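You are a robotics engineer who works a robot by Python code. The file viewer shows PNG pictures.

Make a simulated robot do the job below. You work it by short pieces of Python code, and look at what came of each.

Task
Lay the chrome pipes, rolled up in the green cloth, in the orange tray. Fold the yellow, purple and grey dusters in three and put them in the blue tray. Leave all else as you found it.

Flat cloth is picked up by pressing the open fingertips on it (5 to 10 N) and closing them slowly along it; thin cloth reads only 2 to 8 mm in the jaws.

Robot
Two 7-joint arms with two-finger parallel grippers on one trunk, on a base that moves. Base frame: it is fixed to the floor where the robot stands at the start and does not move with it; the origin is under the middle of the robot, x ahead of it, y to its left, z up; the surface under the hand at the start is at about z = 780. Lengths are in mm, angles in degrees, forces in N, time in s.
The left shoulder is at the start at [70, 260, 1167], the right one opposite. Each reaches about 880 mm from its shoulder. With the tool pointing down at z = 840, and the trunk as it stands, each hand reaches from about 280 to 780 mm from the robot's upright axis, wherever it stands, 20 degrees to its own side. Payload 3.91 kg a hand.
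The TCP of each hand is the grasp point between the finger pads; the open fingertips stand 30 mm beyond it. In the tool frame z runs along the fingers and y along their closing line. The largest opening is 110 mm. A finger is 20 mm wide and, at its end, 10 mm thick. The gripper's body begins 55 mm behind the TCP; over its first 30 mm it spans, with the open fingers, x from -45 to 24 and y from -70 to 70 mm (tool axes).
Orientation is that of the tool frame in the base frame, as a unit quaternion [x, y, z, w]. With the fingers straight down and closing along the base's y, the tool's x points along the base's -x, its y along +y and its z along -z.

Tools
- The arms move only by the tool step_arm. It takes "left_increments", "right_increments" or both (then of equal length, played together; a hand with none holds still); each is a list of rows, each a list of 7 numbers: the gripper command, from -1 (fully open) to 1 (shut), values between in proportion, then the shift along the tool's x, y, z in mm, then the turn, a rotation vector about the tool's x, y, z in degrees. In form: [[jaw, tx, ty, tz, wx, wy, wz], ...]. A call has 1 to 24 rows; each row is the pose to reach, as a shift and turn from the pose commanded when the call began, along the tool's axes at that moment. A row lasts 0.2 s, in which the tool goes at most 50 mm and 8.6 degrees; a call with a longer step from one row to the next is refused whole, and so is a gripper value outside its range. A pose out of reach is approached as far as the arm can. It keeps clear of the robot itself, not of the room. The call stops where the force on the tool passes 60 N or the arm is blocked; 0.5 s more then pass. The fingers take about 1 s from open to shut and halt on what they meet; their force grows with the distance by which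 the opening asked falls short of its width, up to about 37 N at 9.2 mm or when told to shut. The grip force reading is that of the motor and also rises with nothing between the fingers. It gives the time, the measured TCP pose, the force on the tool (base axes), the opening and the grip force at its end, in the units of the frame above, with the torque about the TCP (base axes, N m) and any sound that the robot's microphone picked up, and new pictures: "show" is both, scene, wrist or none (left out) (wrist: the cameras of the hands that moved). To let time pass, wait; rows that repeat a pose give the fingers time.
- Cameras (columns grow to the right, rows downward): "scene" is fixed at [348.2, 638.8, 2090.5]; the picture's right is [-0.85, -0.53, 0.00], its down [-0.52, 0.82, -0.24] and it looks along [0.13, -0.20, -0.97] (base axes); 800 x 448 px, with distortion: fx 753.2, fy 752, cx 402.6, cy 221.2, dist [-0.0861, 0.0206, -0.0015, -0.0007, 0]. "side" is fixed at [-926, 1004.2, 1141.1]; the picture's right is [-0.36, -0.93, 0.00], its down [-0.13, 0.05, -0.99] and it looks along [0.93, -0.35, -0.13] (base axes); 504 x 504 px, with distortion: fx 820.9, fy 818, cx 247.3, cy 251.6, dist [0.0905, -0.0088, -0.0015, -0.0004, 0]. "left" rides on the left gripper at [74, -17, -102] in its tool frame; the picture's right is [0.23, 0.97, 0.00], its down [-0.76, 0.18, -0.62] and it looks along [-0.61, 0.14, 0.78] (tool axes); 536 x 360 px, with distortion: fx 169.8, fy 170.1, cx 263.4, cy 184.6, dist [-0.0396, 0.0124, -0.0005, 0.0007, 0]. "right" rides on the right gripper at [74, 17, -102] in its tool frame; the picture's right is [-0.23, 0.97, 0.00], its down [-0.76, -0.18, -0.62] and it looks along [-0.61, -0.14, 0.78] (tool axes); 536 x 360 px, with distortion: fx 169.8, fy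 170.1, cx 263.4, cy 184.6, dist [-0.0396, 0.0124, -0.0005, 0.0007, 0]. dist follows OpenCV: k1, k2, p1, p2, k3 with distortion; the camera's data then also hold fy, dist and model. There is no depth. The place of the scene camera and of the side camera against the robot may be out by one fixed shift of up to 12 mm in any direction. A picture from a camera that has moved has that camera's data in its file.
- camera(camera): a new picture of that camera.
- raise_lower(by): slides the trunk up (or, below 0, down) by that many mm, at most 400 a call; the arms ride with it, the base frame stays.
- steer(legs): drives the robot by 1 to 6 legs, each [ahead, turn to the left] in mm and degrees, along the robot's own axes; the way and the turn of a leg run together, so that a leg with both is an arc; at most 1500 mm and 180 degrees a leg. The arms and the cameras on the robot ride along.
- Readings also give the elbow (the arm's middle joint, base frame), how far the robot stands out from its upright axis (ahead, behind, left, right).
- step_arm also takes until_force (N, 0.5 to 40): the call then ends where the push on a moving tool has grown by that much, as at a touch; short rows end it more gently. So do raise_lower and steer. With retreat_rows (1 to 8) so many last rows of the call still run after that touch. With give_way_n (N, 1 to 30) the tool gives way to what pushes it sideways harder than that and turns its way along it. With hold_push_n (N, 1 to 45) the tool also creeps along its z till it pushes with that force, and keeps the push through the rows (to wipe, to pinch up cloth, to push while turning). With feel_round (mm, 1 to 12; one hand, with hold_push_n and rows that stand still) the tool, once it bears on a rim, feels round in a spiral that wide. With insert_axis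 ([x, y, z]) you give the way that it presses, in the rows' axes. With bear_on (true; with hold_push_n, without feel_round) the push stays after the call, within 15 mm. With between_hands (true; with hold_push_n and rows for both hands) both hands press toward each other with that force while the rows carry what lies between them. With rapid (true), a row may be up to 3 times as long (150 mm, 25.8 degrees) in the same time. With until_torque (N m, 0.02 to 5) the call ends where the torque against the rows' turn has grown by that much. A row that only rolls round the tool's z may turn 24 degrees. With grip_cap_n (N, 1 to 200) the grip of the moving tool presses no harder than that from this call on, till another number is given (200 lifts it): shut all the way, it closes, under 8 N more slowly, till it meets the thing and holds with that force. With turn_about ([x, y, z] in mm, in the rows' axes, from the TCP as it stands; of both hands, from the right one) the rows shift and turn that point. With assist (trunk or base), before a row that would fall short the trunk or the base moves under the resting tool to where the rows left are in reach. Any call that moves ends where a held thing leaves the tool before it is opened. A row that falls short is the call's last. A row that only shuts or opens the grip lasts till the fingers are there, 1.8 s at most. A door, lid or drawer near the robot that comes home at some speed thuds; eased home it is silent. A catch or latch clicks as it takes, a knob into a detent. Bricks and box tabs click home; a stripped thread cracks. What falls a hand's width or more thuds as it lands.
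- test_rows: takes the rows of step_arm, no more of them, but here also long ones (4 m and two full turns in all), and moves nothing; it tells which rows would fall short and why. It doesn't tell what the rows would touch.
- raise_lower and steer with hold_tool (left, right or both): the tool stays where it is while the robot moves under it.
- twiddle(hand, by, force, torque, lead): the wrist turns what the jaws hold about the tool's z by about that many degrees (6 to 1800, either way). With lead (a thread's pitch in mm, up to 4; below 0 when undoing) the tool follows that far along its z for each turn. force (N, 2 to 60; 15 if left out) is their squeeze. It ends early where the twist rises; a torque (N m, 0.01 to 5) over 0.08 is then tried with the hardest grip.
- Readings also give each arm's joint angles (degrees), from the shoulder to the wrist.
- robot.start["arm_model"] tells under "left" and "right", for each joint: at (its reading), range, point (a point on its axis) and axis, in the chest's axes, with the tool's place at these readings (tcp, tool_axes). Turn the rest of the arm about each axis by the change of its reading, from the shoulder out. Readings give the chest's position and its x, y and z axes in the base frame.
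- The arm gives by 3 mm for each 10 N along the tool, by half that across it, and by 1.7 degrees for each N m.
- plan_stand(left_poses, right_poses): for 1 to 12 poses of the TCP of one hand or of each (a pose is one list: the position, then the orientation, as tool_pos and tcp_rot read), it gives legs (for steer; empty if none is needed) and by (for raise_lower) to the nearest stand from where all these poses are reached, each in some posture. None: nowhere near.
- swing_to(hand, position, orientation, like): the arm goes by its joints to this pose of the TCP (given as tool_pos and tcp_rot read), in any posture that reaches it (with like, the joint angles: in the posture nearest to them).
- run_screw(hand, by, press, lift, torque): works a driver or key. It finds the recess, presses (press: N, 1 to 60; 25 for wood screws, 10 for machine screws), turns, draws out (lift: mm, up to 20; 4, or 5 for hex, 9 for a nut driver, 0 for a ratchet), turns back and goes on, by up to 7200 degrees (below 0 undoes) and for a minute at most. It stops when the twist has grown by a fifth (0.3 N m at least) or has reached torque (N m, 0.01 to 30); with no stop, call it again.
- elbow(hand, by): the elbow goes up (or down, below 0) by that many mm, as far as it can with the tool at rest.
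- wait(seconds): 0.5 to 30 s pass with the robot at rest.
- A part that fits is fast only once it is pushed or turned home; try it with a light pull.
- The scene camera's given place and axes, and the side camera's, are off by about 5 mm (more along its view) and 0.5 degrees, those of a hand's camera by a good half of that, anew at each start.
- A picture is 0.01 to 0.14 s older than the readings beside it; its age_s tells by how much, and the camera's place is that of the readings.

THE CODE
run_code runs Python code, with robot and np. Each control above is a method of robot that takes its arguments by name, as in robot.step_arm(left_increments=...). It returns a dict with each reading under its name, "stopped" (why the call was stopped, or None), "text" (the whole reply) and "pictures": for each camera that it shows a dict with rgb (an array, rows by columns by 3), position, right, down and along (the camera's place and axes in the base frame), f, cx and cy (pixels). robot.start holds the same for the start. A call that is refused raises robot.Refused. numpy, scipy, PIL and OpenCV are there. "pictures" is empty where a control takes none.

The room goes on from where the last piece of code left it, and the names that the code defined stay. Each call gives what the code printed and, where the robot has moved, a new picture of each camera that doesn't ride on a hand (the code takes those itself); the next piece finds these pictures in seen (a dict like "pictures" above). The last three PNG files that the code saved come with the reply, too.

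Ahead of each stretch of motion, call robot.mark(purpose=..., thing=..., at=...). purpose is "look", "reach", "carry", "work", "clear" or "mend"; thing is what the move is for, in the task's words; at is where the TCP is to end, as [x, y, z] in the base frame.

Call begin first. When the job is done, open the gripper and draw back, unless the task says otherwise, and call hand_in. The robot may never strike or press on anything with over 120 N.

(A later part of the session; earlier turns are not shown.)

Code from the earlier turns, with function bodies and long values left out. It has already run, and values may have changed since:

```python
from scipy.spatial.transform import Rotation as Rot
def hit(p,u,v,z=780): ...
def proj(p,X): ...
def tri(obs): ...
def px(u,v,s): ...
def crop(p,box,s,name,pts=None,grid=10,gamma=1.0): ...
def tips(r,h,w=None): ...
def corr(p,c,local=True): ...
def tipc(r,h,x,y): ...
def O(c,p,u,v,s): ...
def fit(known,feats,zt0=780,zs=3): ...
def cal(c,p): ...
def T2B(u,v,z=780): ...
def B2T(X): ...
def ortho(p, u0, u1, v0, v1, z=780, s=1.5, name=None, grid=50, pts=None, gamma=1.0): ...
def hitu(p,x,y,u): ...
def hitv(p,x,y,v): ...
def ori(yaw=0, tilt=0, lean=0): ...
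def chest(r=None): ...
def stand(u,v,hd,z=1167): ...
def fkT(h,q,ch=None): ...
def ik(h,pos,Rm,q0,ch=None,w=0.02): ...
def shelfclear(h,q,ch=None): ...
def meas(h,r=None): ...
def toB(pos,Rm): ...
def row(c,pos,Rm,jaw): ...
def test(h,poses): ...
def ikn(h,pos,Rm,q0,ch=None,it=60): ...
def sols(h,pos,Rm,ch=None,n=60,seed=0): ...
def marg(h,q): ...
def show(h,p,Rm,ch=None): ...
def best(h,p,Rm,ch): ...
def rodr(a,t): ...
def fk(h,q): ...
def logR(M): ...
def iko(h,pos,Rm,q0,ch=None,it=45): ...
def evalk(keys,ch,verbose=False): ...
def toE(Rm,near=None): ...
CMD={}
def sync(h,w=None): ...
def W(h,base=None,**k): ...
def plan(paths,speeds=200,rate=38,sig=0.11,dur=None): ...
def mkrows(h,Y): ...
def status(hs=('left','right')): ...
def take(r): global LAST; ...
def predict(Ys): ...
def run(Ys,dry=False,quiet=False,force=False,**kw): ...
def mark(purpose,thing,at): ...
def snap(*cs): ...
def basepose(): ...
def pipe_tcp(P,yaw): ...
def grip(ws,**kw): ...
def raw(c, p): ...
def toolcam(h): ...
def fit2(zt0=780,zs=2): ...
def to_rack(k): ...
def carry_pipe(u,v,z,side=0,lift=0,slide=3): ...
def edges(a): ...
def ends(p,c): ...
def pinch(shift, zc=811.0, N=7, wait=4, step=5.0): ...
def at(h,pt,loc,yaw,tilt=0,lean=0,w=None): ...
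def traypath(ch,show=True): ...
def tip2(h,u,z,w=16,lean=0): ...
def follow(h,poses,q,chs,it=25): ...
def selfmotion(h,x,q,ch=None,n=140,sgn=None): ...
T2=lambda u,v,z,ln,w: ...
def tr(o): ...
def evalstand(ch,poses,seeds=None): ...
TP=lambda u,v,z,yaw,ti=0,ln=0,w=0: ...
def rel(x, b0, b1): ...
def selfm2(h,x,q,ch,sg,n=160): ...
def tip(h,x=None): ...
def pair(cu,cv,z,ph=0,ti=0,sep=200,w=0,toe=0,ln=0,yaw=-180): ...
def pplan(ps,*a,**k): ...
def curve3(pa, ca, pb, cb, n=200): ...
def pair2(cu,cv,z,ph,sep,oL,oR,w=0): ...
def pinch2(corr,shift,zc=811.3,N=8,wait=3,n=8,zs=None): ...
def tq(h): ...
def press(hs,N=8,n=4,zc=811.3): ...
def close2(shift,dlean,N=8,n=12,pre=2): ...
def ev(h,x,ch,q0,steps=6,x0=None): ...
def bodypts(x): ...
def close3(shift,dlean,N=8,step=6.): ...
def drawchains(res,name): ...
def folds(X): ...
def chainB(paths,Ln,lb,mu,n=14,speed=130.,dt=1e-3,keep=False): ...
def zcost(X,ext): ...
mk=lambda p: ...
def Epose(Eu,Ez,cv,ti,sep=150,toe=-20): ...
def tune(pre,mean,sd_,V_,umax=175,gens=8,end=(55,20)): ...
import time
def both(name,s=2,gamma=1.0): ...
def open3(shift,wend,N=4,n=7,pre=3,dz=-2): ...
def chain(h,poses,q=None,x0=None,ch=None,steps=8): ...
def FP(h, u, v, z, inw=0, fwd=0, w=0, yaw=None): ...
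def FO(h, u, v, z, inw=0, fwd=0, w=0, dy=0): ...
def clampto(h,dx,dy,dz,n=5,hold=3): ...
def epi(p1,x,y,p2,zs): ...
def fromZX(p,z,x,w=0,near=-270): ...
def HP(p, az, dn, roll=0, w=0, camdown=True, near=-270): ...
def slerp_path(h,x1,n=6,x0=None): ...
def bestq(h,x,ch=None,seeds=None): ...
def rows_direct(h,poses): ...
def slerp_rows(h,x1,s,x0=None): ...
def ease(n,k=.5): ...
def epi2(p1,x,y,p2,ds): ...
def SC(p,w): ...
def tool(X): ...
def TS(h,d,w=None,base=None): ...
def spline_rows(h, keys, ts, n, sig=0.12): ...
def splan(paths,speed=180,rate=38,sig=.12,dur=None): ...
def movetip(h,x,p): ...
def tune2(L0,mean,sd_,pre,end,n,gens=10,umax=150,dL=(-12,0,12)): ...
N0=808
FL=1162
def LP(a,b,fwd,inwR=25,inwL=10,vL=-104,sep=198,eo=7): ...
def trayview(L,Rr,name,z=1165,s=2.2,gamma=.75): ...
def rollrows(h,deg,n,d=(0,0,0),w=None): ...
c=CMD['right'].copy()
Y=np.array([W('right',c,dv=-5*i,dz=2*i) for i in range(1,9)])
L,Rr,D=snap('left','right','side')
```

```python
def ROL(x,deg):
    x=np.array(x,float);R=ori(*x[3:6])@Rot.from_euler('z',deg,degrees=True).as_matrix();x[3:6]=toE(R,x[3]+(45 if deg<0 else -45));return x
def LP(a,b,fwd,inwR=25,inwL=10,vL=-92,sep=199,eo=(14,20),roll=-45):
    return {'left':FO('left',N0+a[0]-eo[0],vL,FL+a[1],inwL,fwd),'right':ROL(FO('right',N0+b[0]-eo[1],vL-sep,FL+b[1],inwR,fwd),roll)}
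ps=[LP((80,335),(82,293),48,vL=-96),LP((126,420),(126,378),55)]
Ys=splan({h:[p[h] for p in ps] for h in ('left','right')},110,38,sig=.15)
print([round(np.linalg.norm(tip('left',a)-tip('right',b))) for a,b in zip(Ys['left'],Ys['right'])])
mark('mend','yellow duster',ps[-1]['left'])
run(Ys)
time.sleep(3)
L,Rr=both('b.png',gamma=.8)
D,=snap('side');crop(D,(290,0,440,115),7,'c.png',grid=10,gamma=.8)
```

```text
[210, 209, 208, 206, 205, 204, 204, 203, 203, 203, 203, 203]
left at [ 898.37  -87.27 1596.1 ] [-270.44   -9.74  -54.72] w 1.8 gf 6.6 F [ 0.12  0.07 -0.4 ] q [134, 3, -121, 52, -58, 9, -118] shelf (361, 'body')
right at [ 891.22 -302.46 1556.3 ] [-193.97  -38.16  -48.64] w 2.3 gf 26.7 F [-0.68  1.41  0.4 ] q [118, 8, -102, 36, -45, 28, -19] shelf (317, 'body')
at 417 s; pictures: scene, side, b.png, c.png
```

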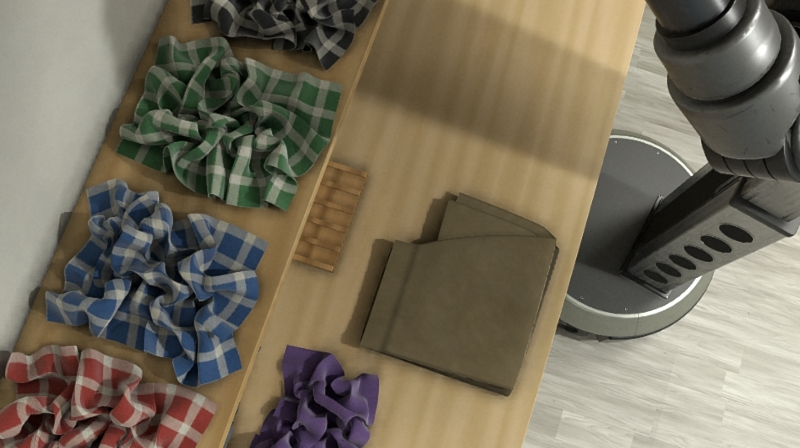

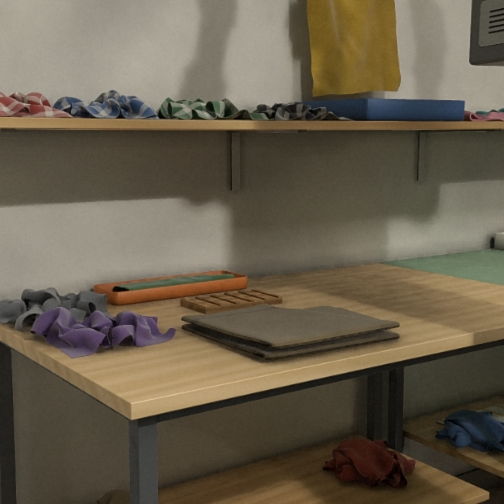

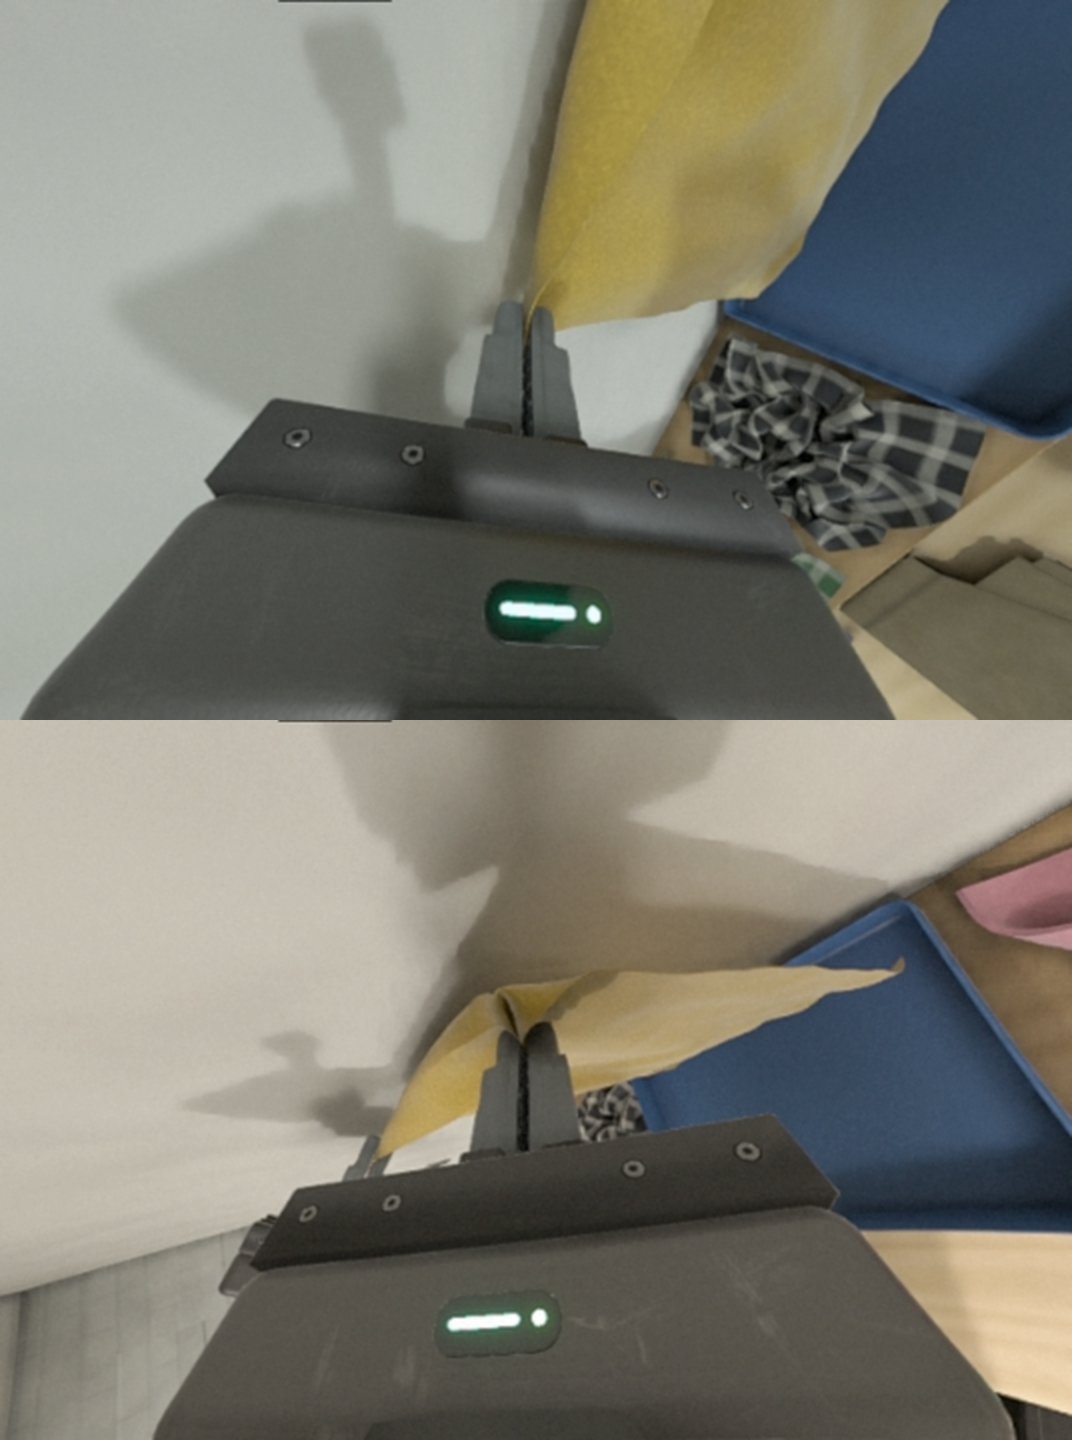

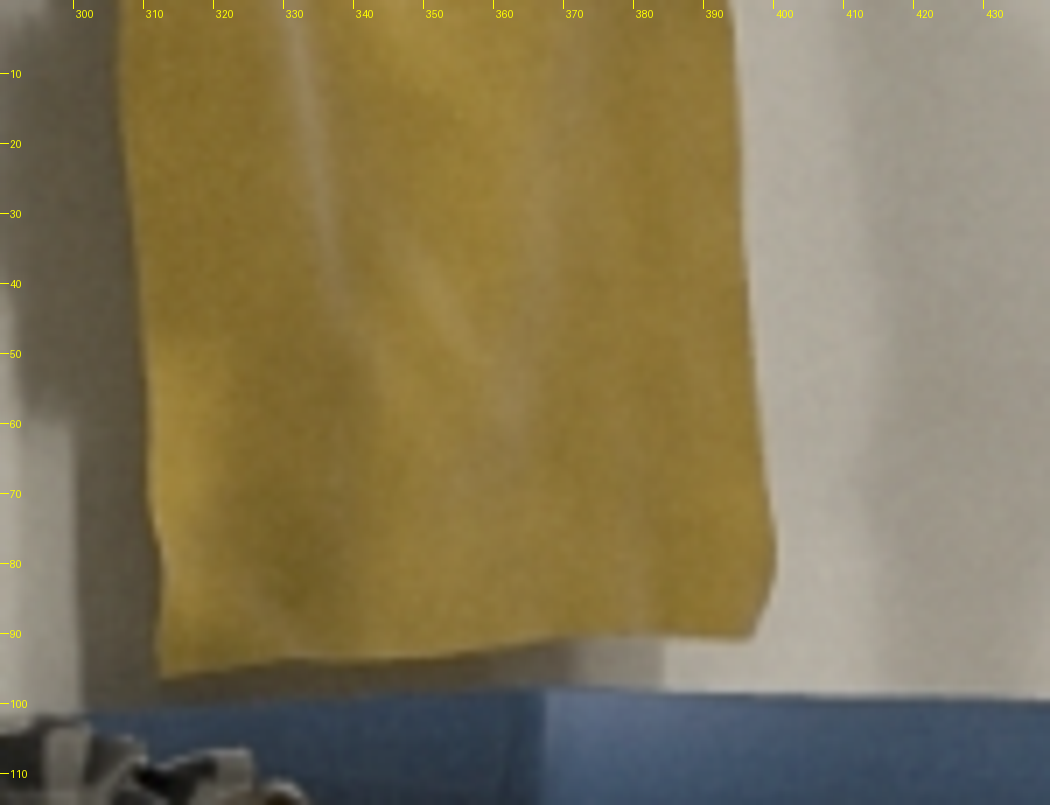

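```python
print(tr([(L,379,148.5),(D,312.5,96.3)]),tr([(Rr,451,120),(D,397,90.5)]),tr([(Rr,449,125),(D,400.3,77)]))
for xy in [(379,148.5),(402,123),(420,80),(445,40),(472,3)]: print(xy,B2T(hit(L,*xy,1228)).round())
print(tip('left'),tip('right'))
```

```text
(array([ 935., -101., 1222.]), [4.1, 4.1]) (array([ 917., -373., 1240.]), [1.4, 1.4]) (array([ 907., -372., 1274.]), [1.8, 1.8])
(379, 148.5) [ 936.  -99. 1228.]
(402, 123) [ 921. -159. 1228.]
(420, 80) [ 931. -236. 1228.]
(445, 40) [ 929. -295. 1228.]
(472, 3) [ 924. -337. 1228.]
[ 920.  -92. 1582.] [ 914. -291. 1540.]
at 417 s; pictures: none, as the robot has not moved
```

```python
def LP(a,b,fwd,inwR=25,inwL=10,vL=-102,dist=203,roll=-45,fwdR=None):
    xl=FO('left',0,0,0,inwL,fwd);zl=ori(*xl[3:6])[:,2];tl=np.array([N0+a[0]-14*zl[0],vL,FL+a[1]])
    xr=ROL(FO('right',0,0,0,inwR,fwd if fwdR is None else fwdR),roll);ex=ori(*xr[3:6])[:,0];tr_=np.array([N0+b[0]-30*ex[0],0,FL+b[1]-30*ex[2]])
    tr_[1]=vL-np.sqrt(dist**2-(tr_[0]-tl[0])**2-(tr_[2]-tl[2])**2)
    return {'left':movetip('left',xl,tl),'right':movetip('right',xr,tr_)}
def sp2(ps,*a,**k): return splan({h:[p[h] for p in ps] for h in ('left','right')},*a,**k)
ps=[LP((128,395),(130,352),55),LP((126,372),(128,331),54),LP((99,343),(101,303),50),LP((20,265),(23,225),40),LP((-4,237),(-2,198),38)]
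for p in ps: print(tip('left',p['left']).round(),tip('right',p['right']).round(),ori(*p['right'][3:6])[:,0].round(2))
mark('work','yellow duster',ps[-1]['left'])
run(sp2(ps,[35,45,85,100,90],38,sig=.1))
time.sleep(1)
L,Rr=both('b.png',gamma=.8);trayview(L,Rr,'a.png')
D,=snap('side');crop(D,(325,0,470,110),8,'c.png',grid=10,gamma=.8)
```

```text
[ 925. -102. 1557.] [ 918. -297. 1502.] [ 0.65 -0.64  0.41]
[ 923. -102. 1534.] [ 916. -298. 1481.] [ 0.66 -0.64  0.4 ]
[ 896. -102. 1505.] [ 888. -298. 1455.] [ 0.68 -0.64  0.35]
[ 819. -102. 1427.] [ 809. -299. 1380.] [ 0.73 -0.64  0.23]
[ 796. -102. 1399.] [ 784. -300. 1354.] [ 0.74 -0.64  0.2 ]
left at [ 778.85  -97.74 1420.1 ] [-269.91  -10.04  -37.6 ] w 1.8 gf 6.7 F [ 0.44 -0.31 -0.2 ] q [129, 12, -113, 92, -65, 0, -91] shelf (211, 'body')
right at [ 766.46 -313.28 1375.  ] [-210.02  -15.71  -41.93] w 2.3 gf 26.7 F [-1.    0.97  0.6 ] q [109, 30, -95, 86, -51, 8, -3] shelf (157, 'body')
at 421 s; pictures: scene, side, b.png, a.png, c.png
```

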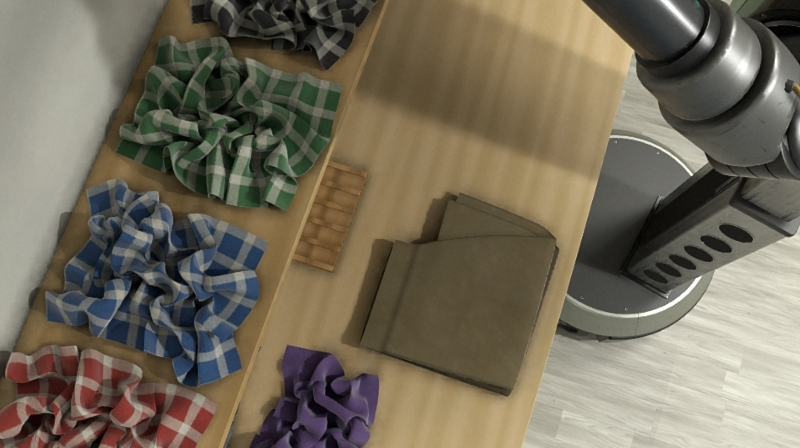

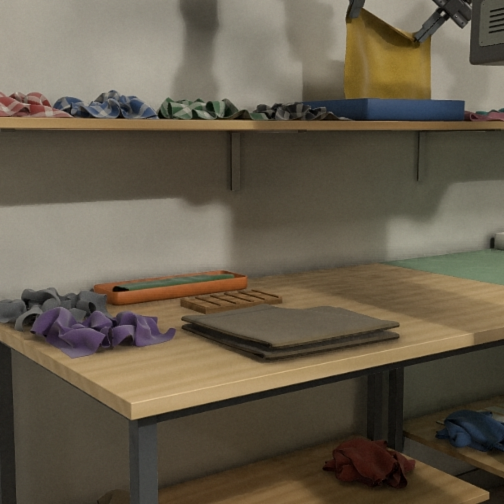

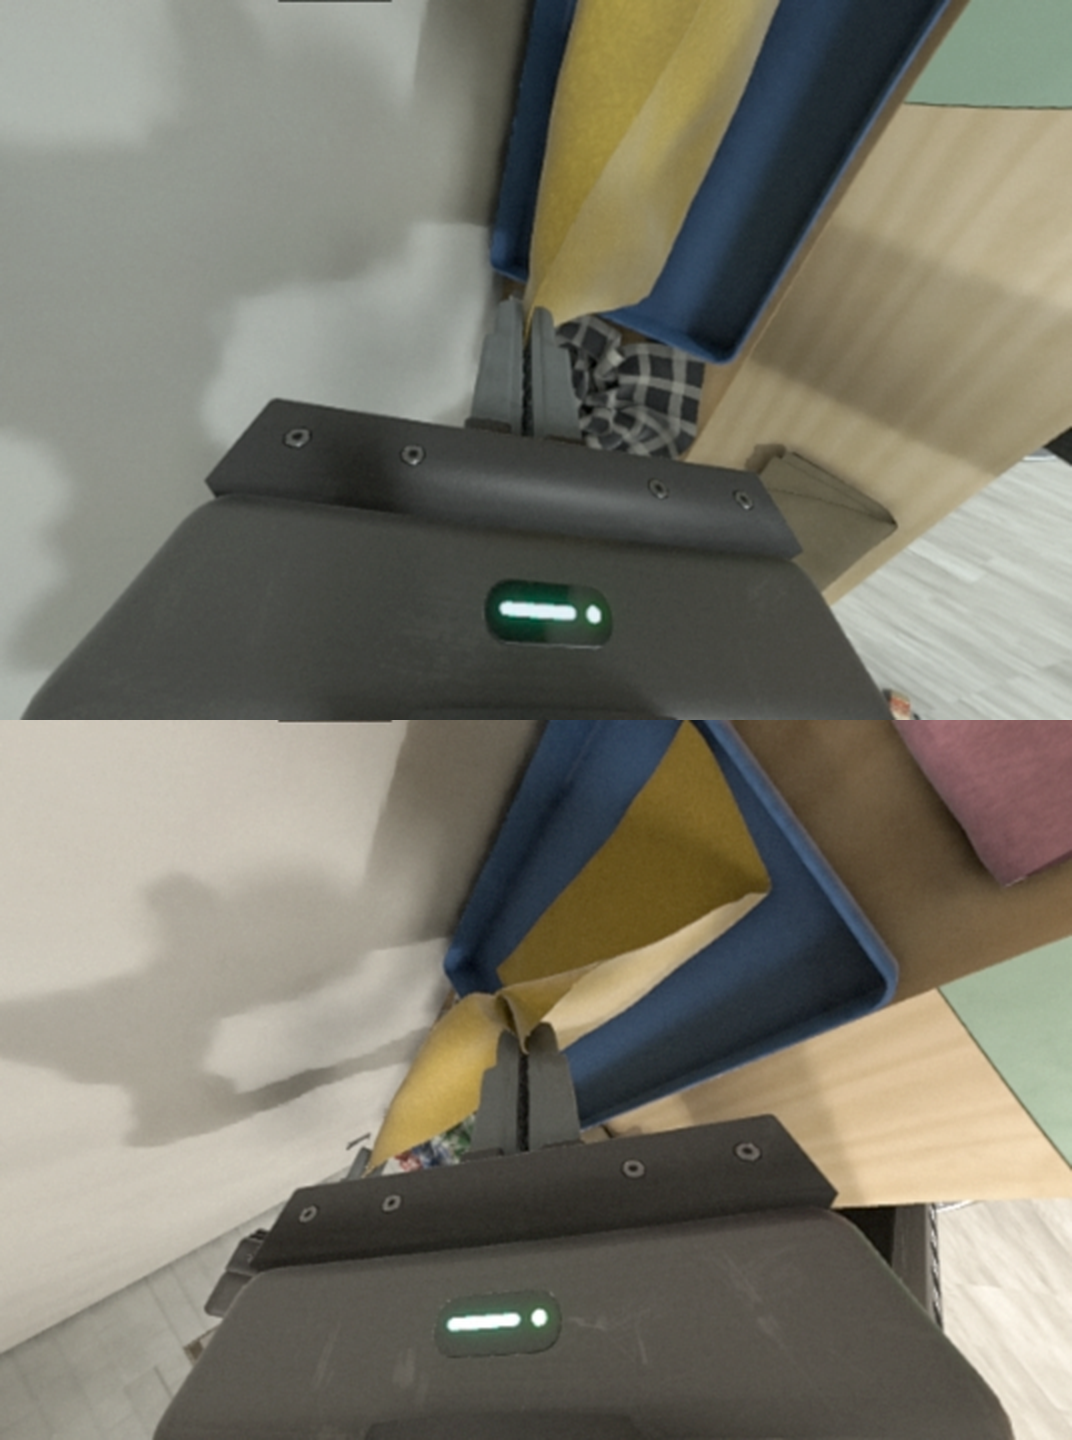

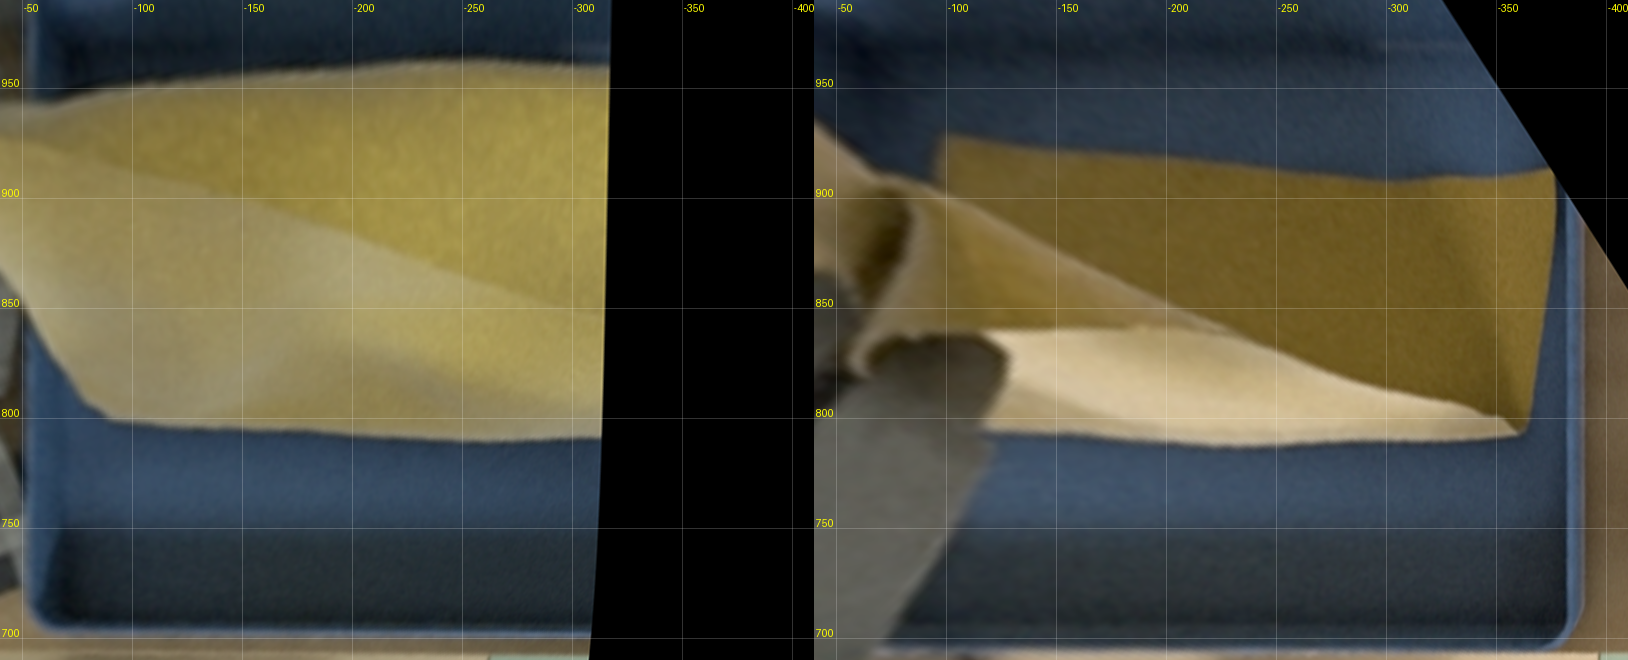

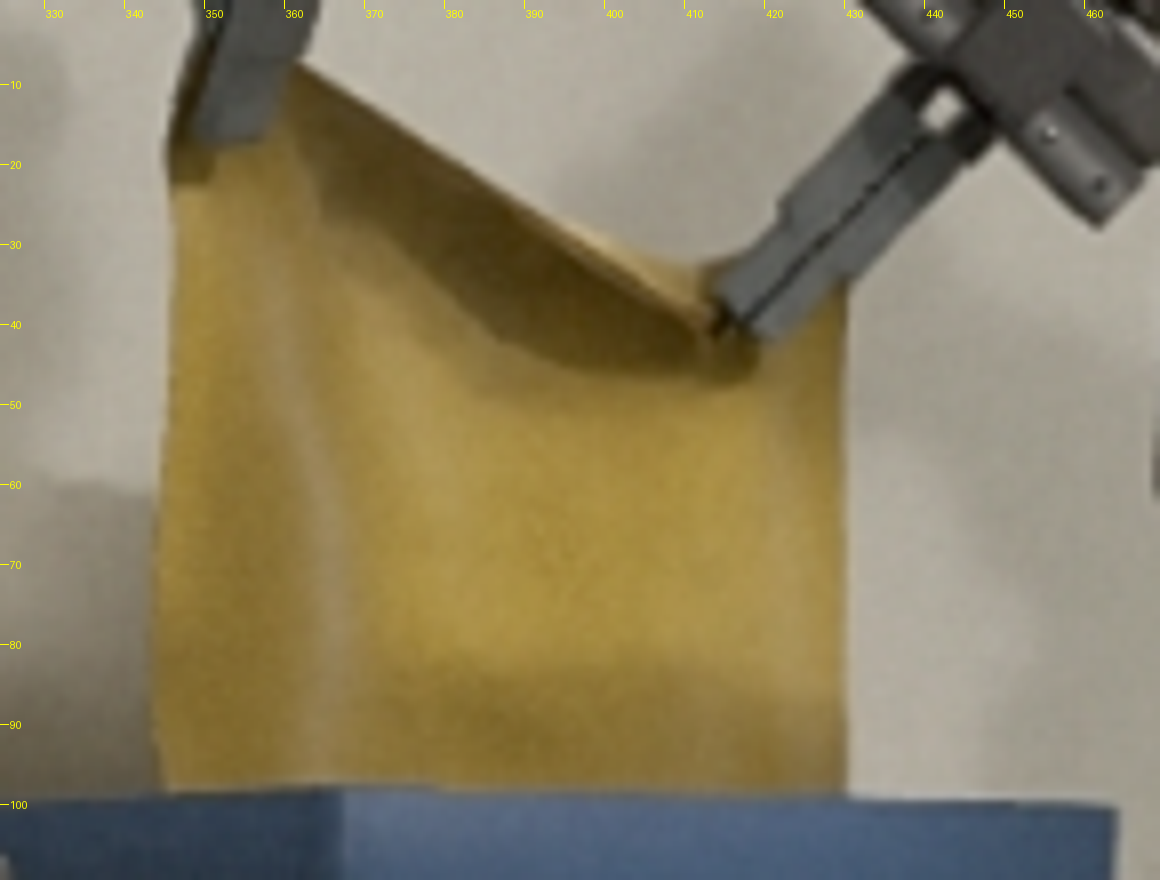

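```python
N0=796
ps=[LP((100,176),(84,139),40,vL=-104),LP((153,98),(135,62),44,vL=-106,inwR=20)]
for p in ps: print(tip('left',p['left']).round(),tip('right',p['right']).round())
mark('work','yellow duster',ps[-1]['left'])
run(sp2(ps,100,38,sig=.1))
time.sleep(1)
L,Rr=both('b.png',gamma=.8);trayview(L,Rr,'a.png')
```

```text
[ 887. -104. 1338.] [ 858. -300. 1294.]
[ 939. -106. 1260.] [ 911. -302. 1214.]
left at [ 919.14 -101.99 1278.4 ] [-269.87  -10.12  -43.57] w 1.8 gf 6.4 F [ 0.29 -0.07 -0.1 ] q [109, 7, -123, 65, -46, -9, -109] shelf (61, 'body')
right at [ 890.49 -312.07 1234.5 ] [-207.01  -25.32  -41.37] w 2.3 gf 26.6 F [-1.21  0.92  0.6 ] q [93, 15, -102, 53, -35, 6, -20] shelf (12, 'body')
at 424 s; pictures: scene, side, b.png, a.png
```

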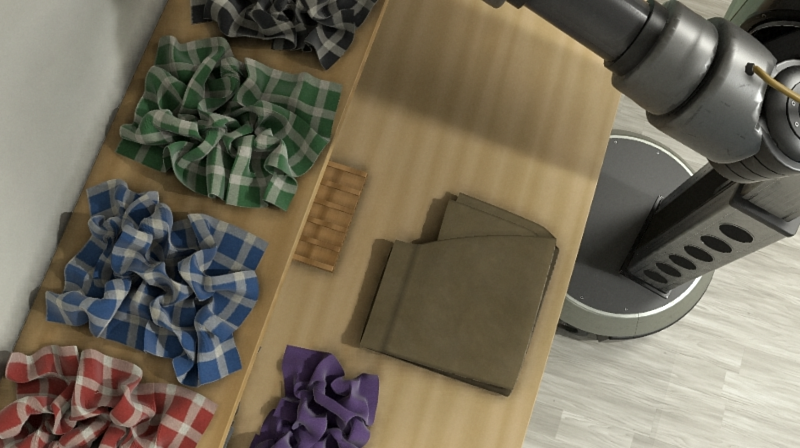

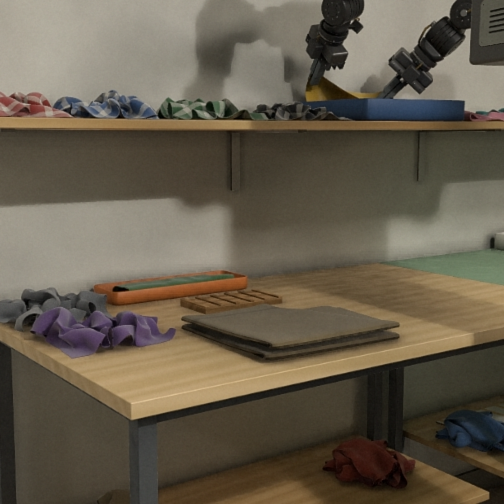

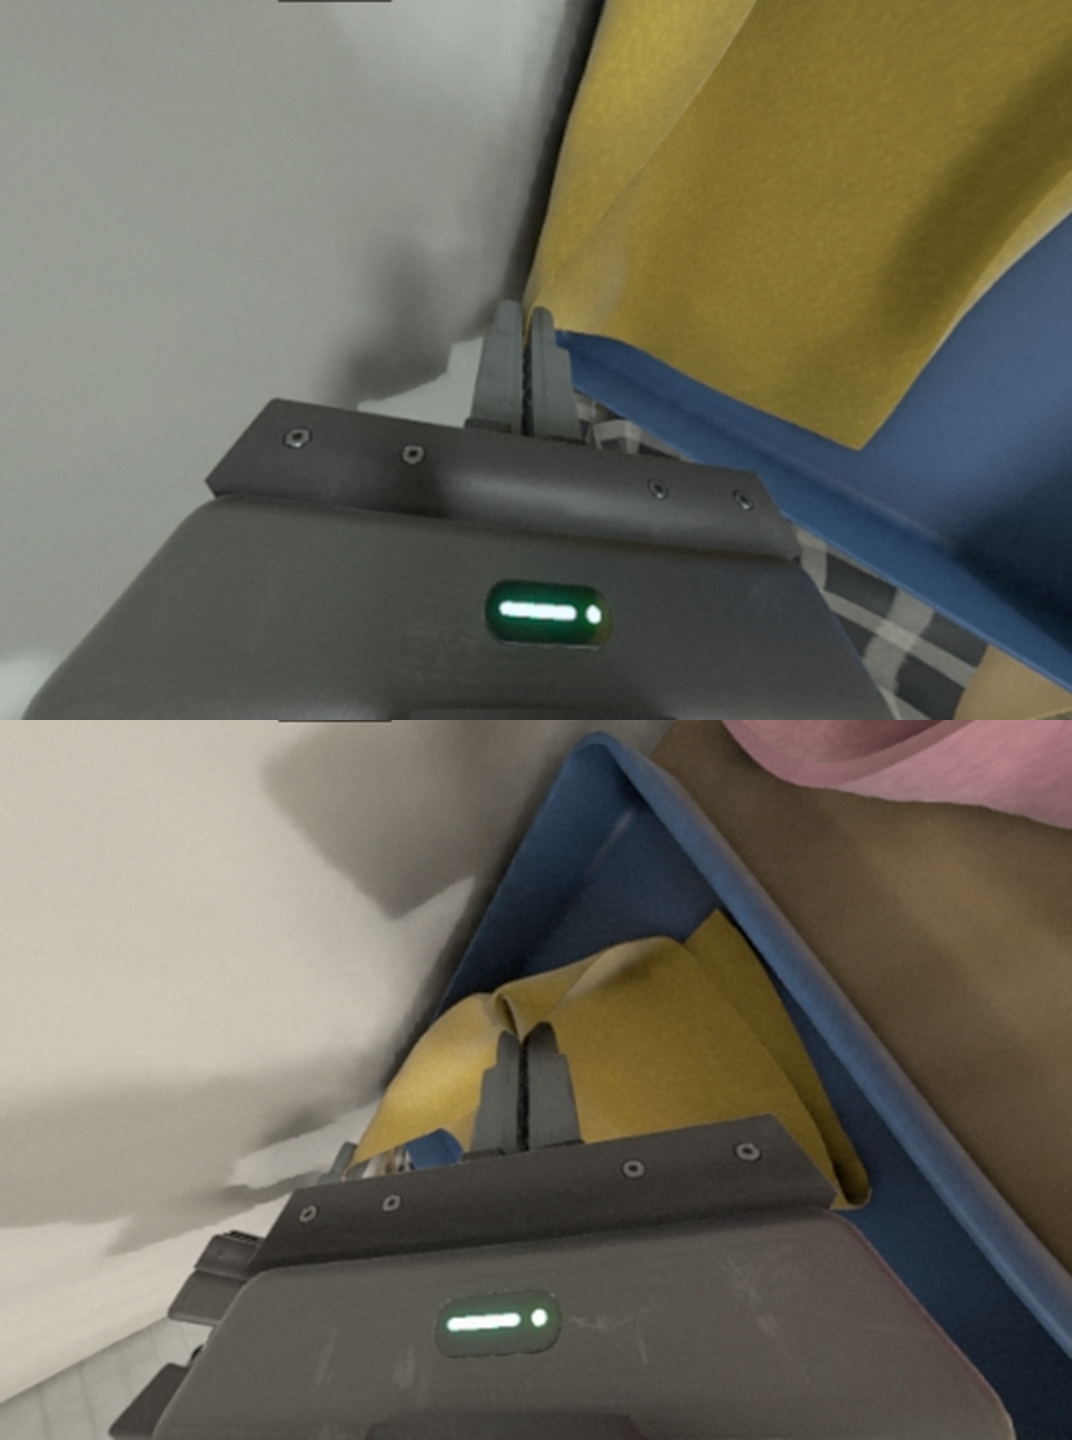

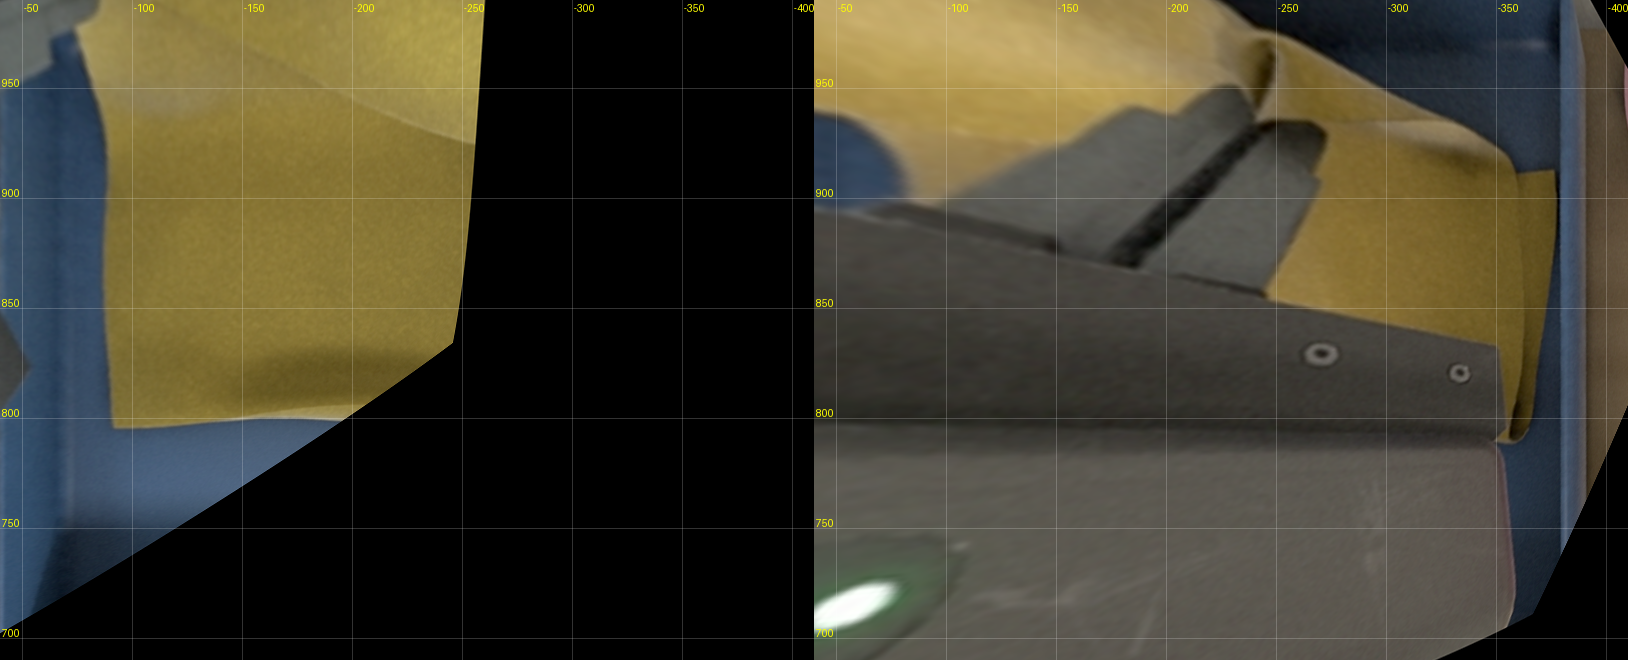

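```python
ps=[LP((100,85),(98,50),34,vL=-105,inwR=16,inwL=8,roll=-55),LP((46,50),(66,32),23,vL=-104,inwR=13,inwL=5,roll=-68,dist=205),LP((29,18),(55,21),18,vL=-104,inwR=12,inwL=3,roll=-75,dist=206)]
def lowpts(x,yy=70):
    R=ori(*x[3:6]);P=np.array([x[:3]+R@np.array([a,b,-55]) for a in (-45,24) for b in (-yy,yy)]);return P[P[:,2].argmin()].round()
for p in ps: print(tip('left',p['left']).round(),tip('right',p['right']).round(),lowpts(p['left']),lowpts(p['right']))
mark('work','yellow duster',ps[-1]['left'])
run(sp2(ps,80,38,sig=.1))
time.sleep(1)
L,Rr=both('b.png',gamma=.8);trayview(L,Rr,'a.png',z=1170)
```

```text
[ 888. -105. 1247.] [ 871. -302. 1202.] [ 787.  -49. 1272.] [ 766. -356. 1220.]
[ 837. -104. 1212.] [ 835. -307. 1185.] [ 741.  -52. 1259.] [ 745. -373. 1225.]
[ 821. -104. 1180.] [ 823. -310. 1176.] [ 729.  -55. 1237.] [ 742. -382. 1225.]
left at [ 810.92 -103.42 1206.3 ] [-270.13   -3.05  -17.58] w 1.8 gf 6.4 F [ 0.34  0.12 -0.2 ] q [106, 4, -119, 68, -62, 9, -102] shelf (26, 'body')
right at [ 813.76 -316.96 1206.4 ] [-190.98  -15.04  -15.97] w 2.3 gf 27.0 F [0.22 0.46 5.6 ] q [101, 9, -117, 54, -52, 22, -34] shelf (23, 'body')
at 427 s; pictures: scene, side, b.png, a.png
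```

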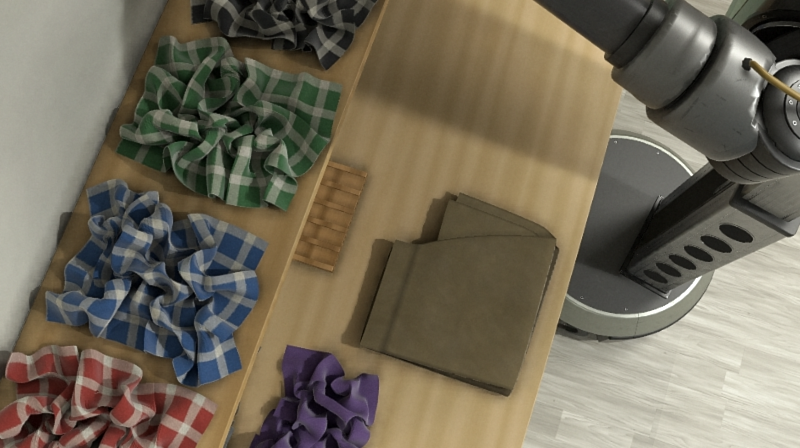

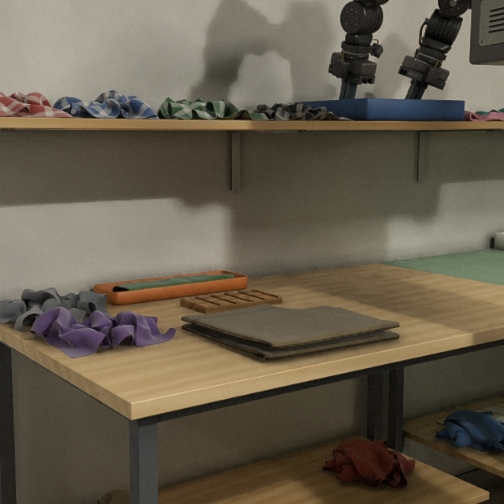

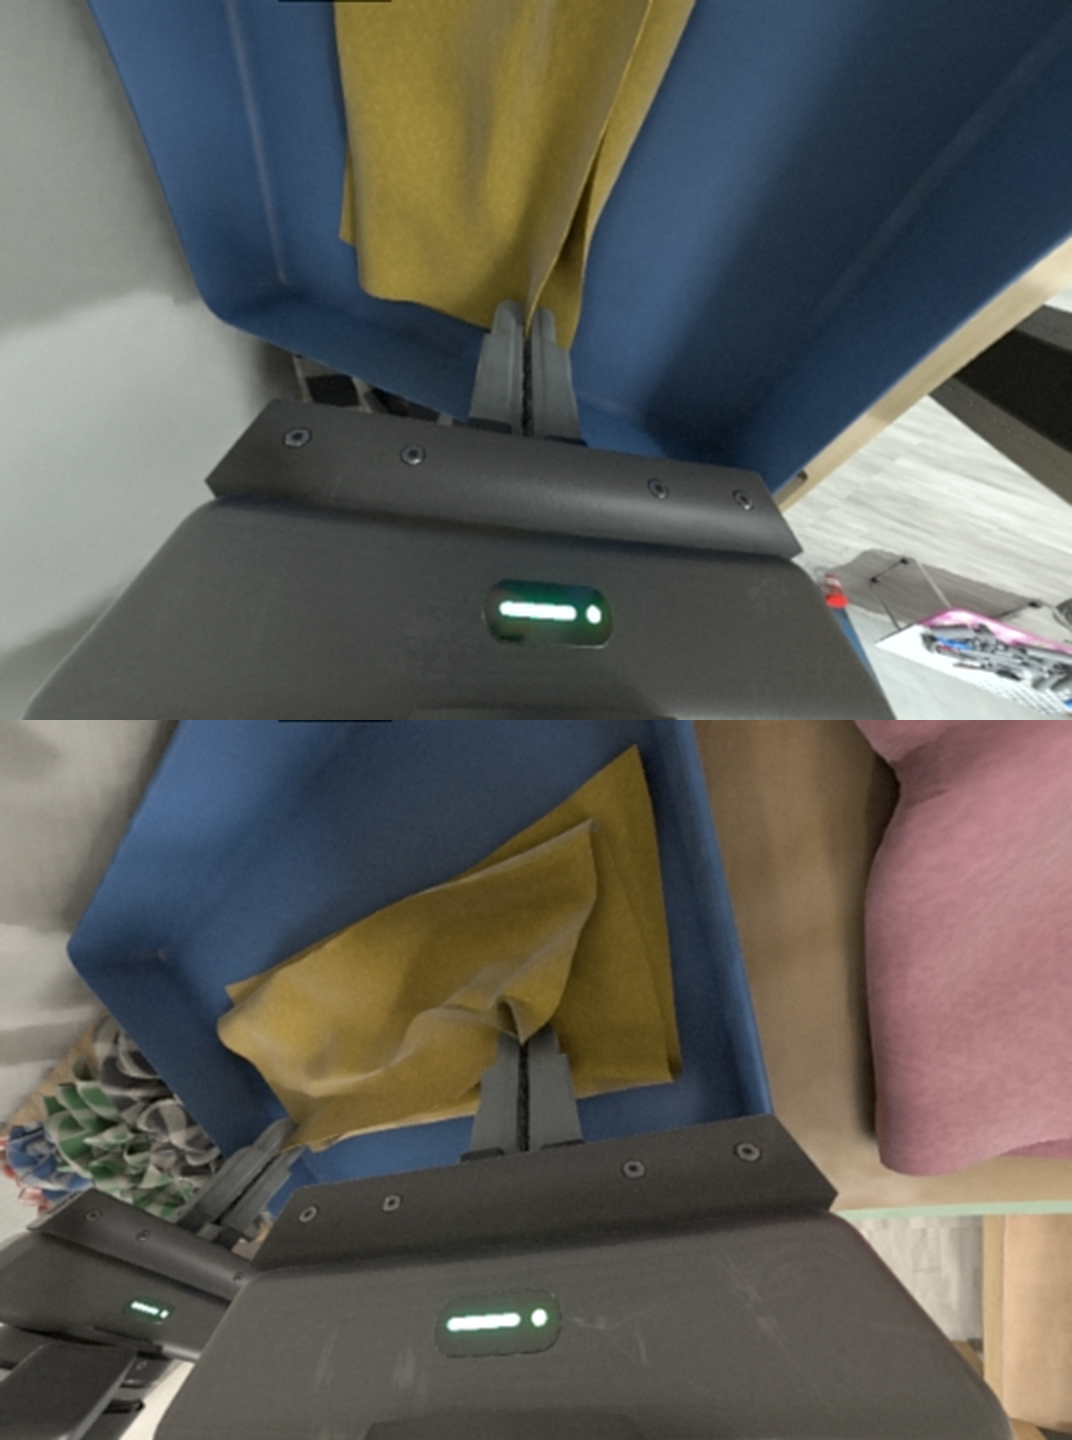

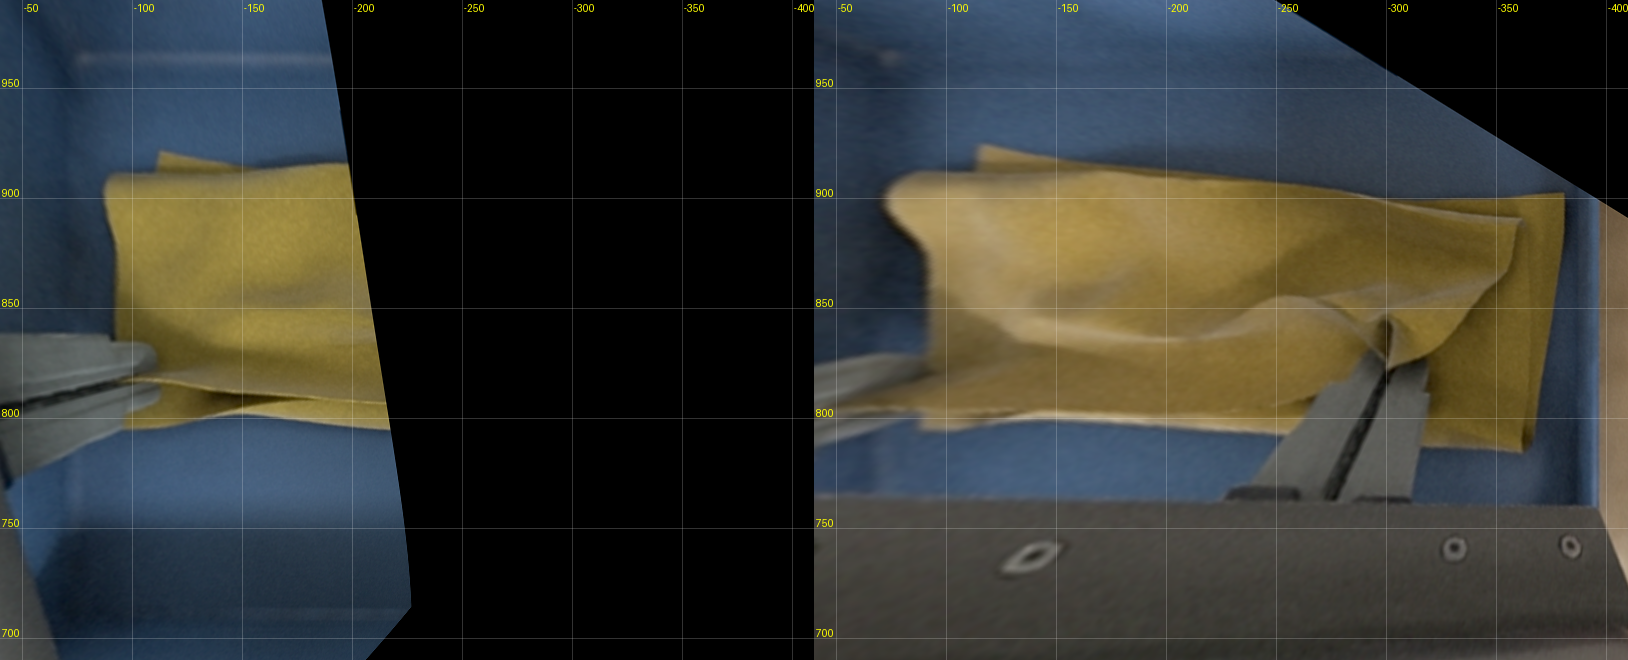

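```python
pl=FO('left',812,-104,1177,3,20);pr=TP(808,-308,1184,-186,-15,-8)
mark('work','yellow duster',pr)
run(splan({'left':[movetip('left',pl,(819,-104,1180)),pl],'right':[movetip('right',CMD['right'],(822,-309,1184)),pr]},40,30,sig=.08))
c=CMD['right'].copy()
Y=np.array([c]*2+[W('right',c,du=-0.8*i,dv=-3.5*i) for i in range(1,7)])
run({'right':Y},grip_cap_n=1.5);print(tq('left'),tq('right'))
L,Rr=snap('left','right');trayview(L,Rr,'a.png',z=1170);crop(Rr,(170,40,360,220),6,'b.png',grid=10,gamma=.8)
```

```text
left at [ 801.85 -103.85 1203.1 ] [-270.13   -2.9   -19.68] w 1.8 gf 7.0 F [0.9  0.29 1.4 ] q [106, 5, -119, 73, -62, 4, -98] shelf (19, 'body')
right at [ 798.71 -312.41 1212.7 ] [-185.9   -15.22   -7.86] w 2.3 gf 27.2 F [-0.41  0.41  1.  ] q [105, 6, -120, 58, -56, 21, -36] shelf (38, 'body')
right at [ 794.53 -330.95 1212.4 ] [-185.76  -15.13   -8.08] w 6.5 gf 4.0 F [-0.59  5.09  0.9 ] q [105, 9, -120, 60, -55, 20, -38] shelf (37, 'body')
(array([-0.13,  0.03, -0.04]), array([ 0.4, -4.8,  0.1])) (array([0.1 , 0.01, 0.1 ]), array([-0.6,  5.1,  0.9]))
at 431 s; pictures: scene, side, a.png, b.png
```

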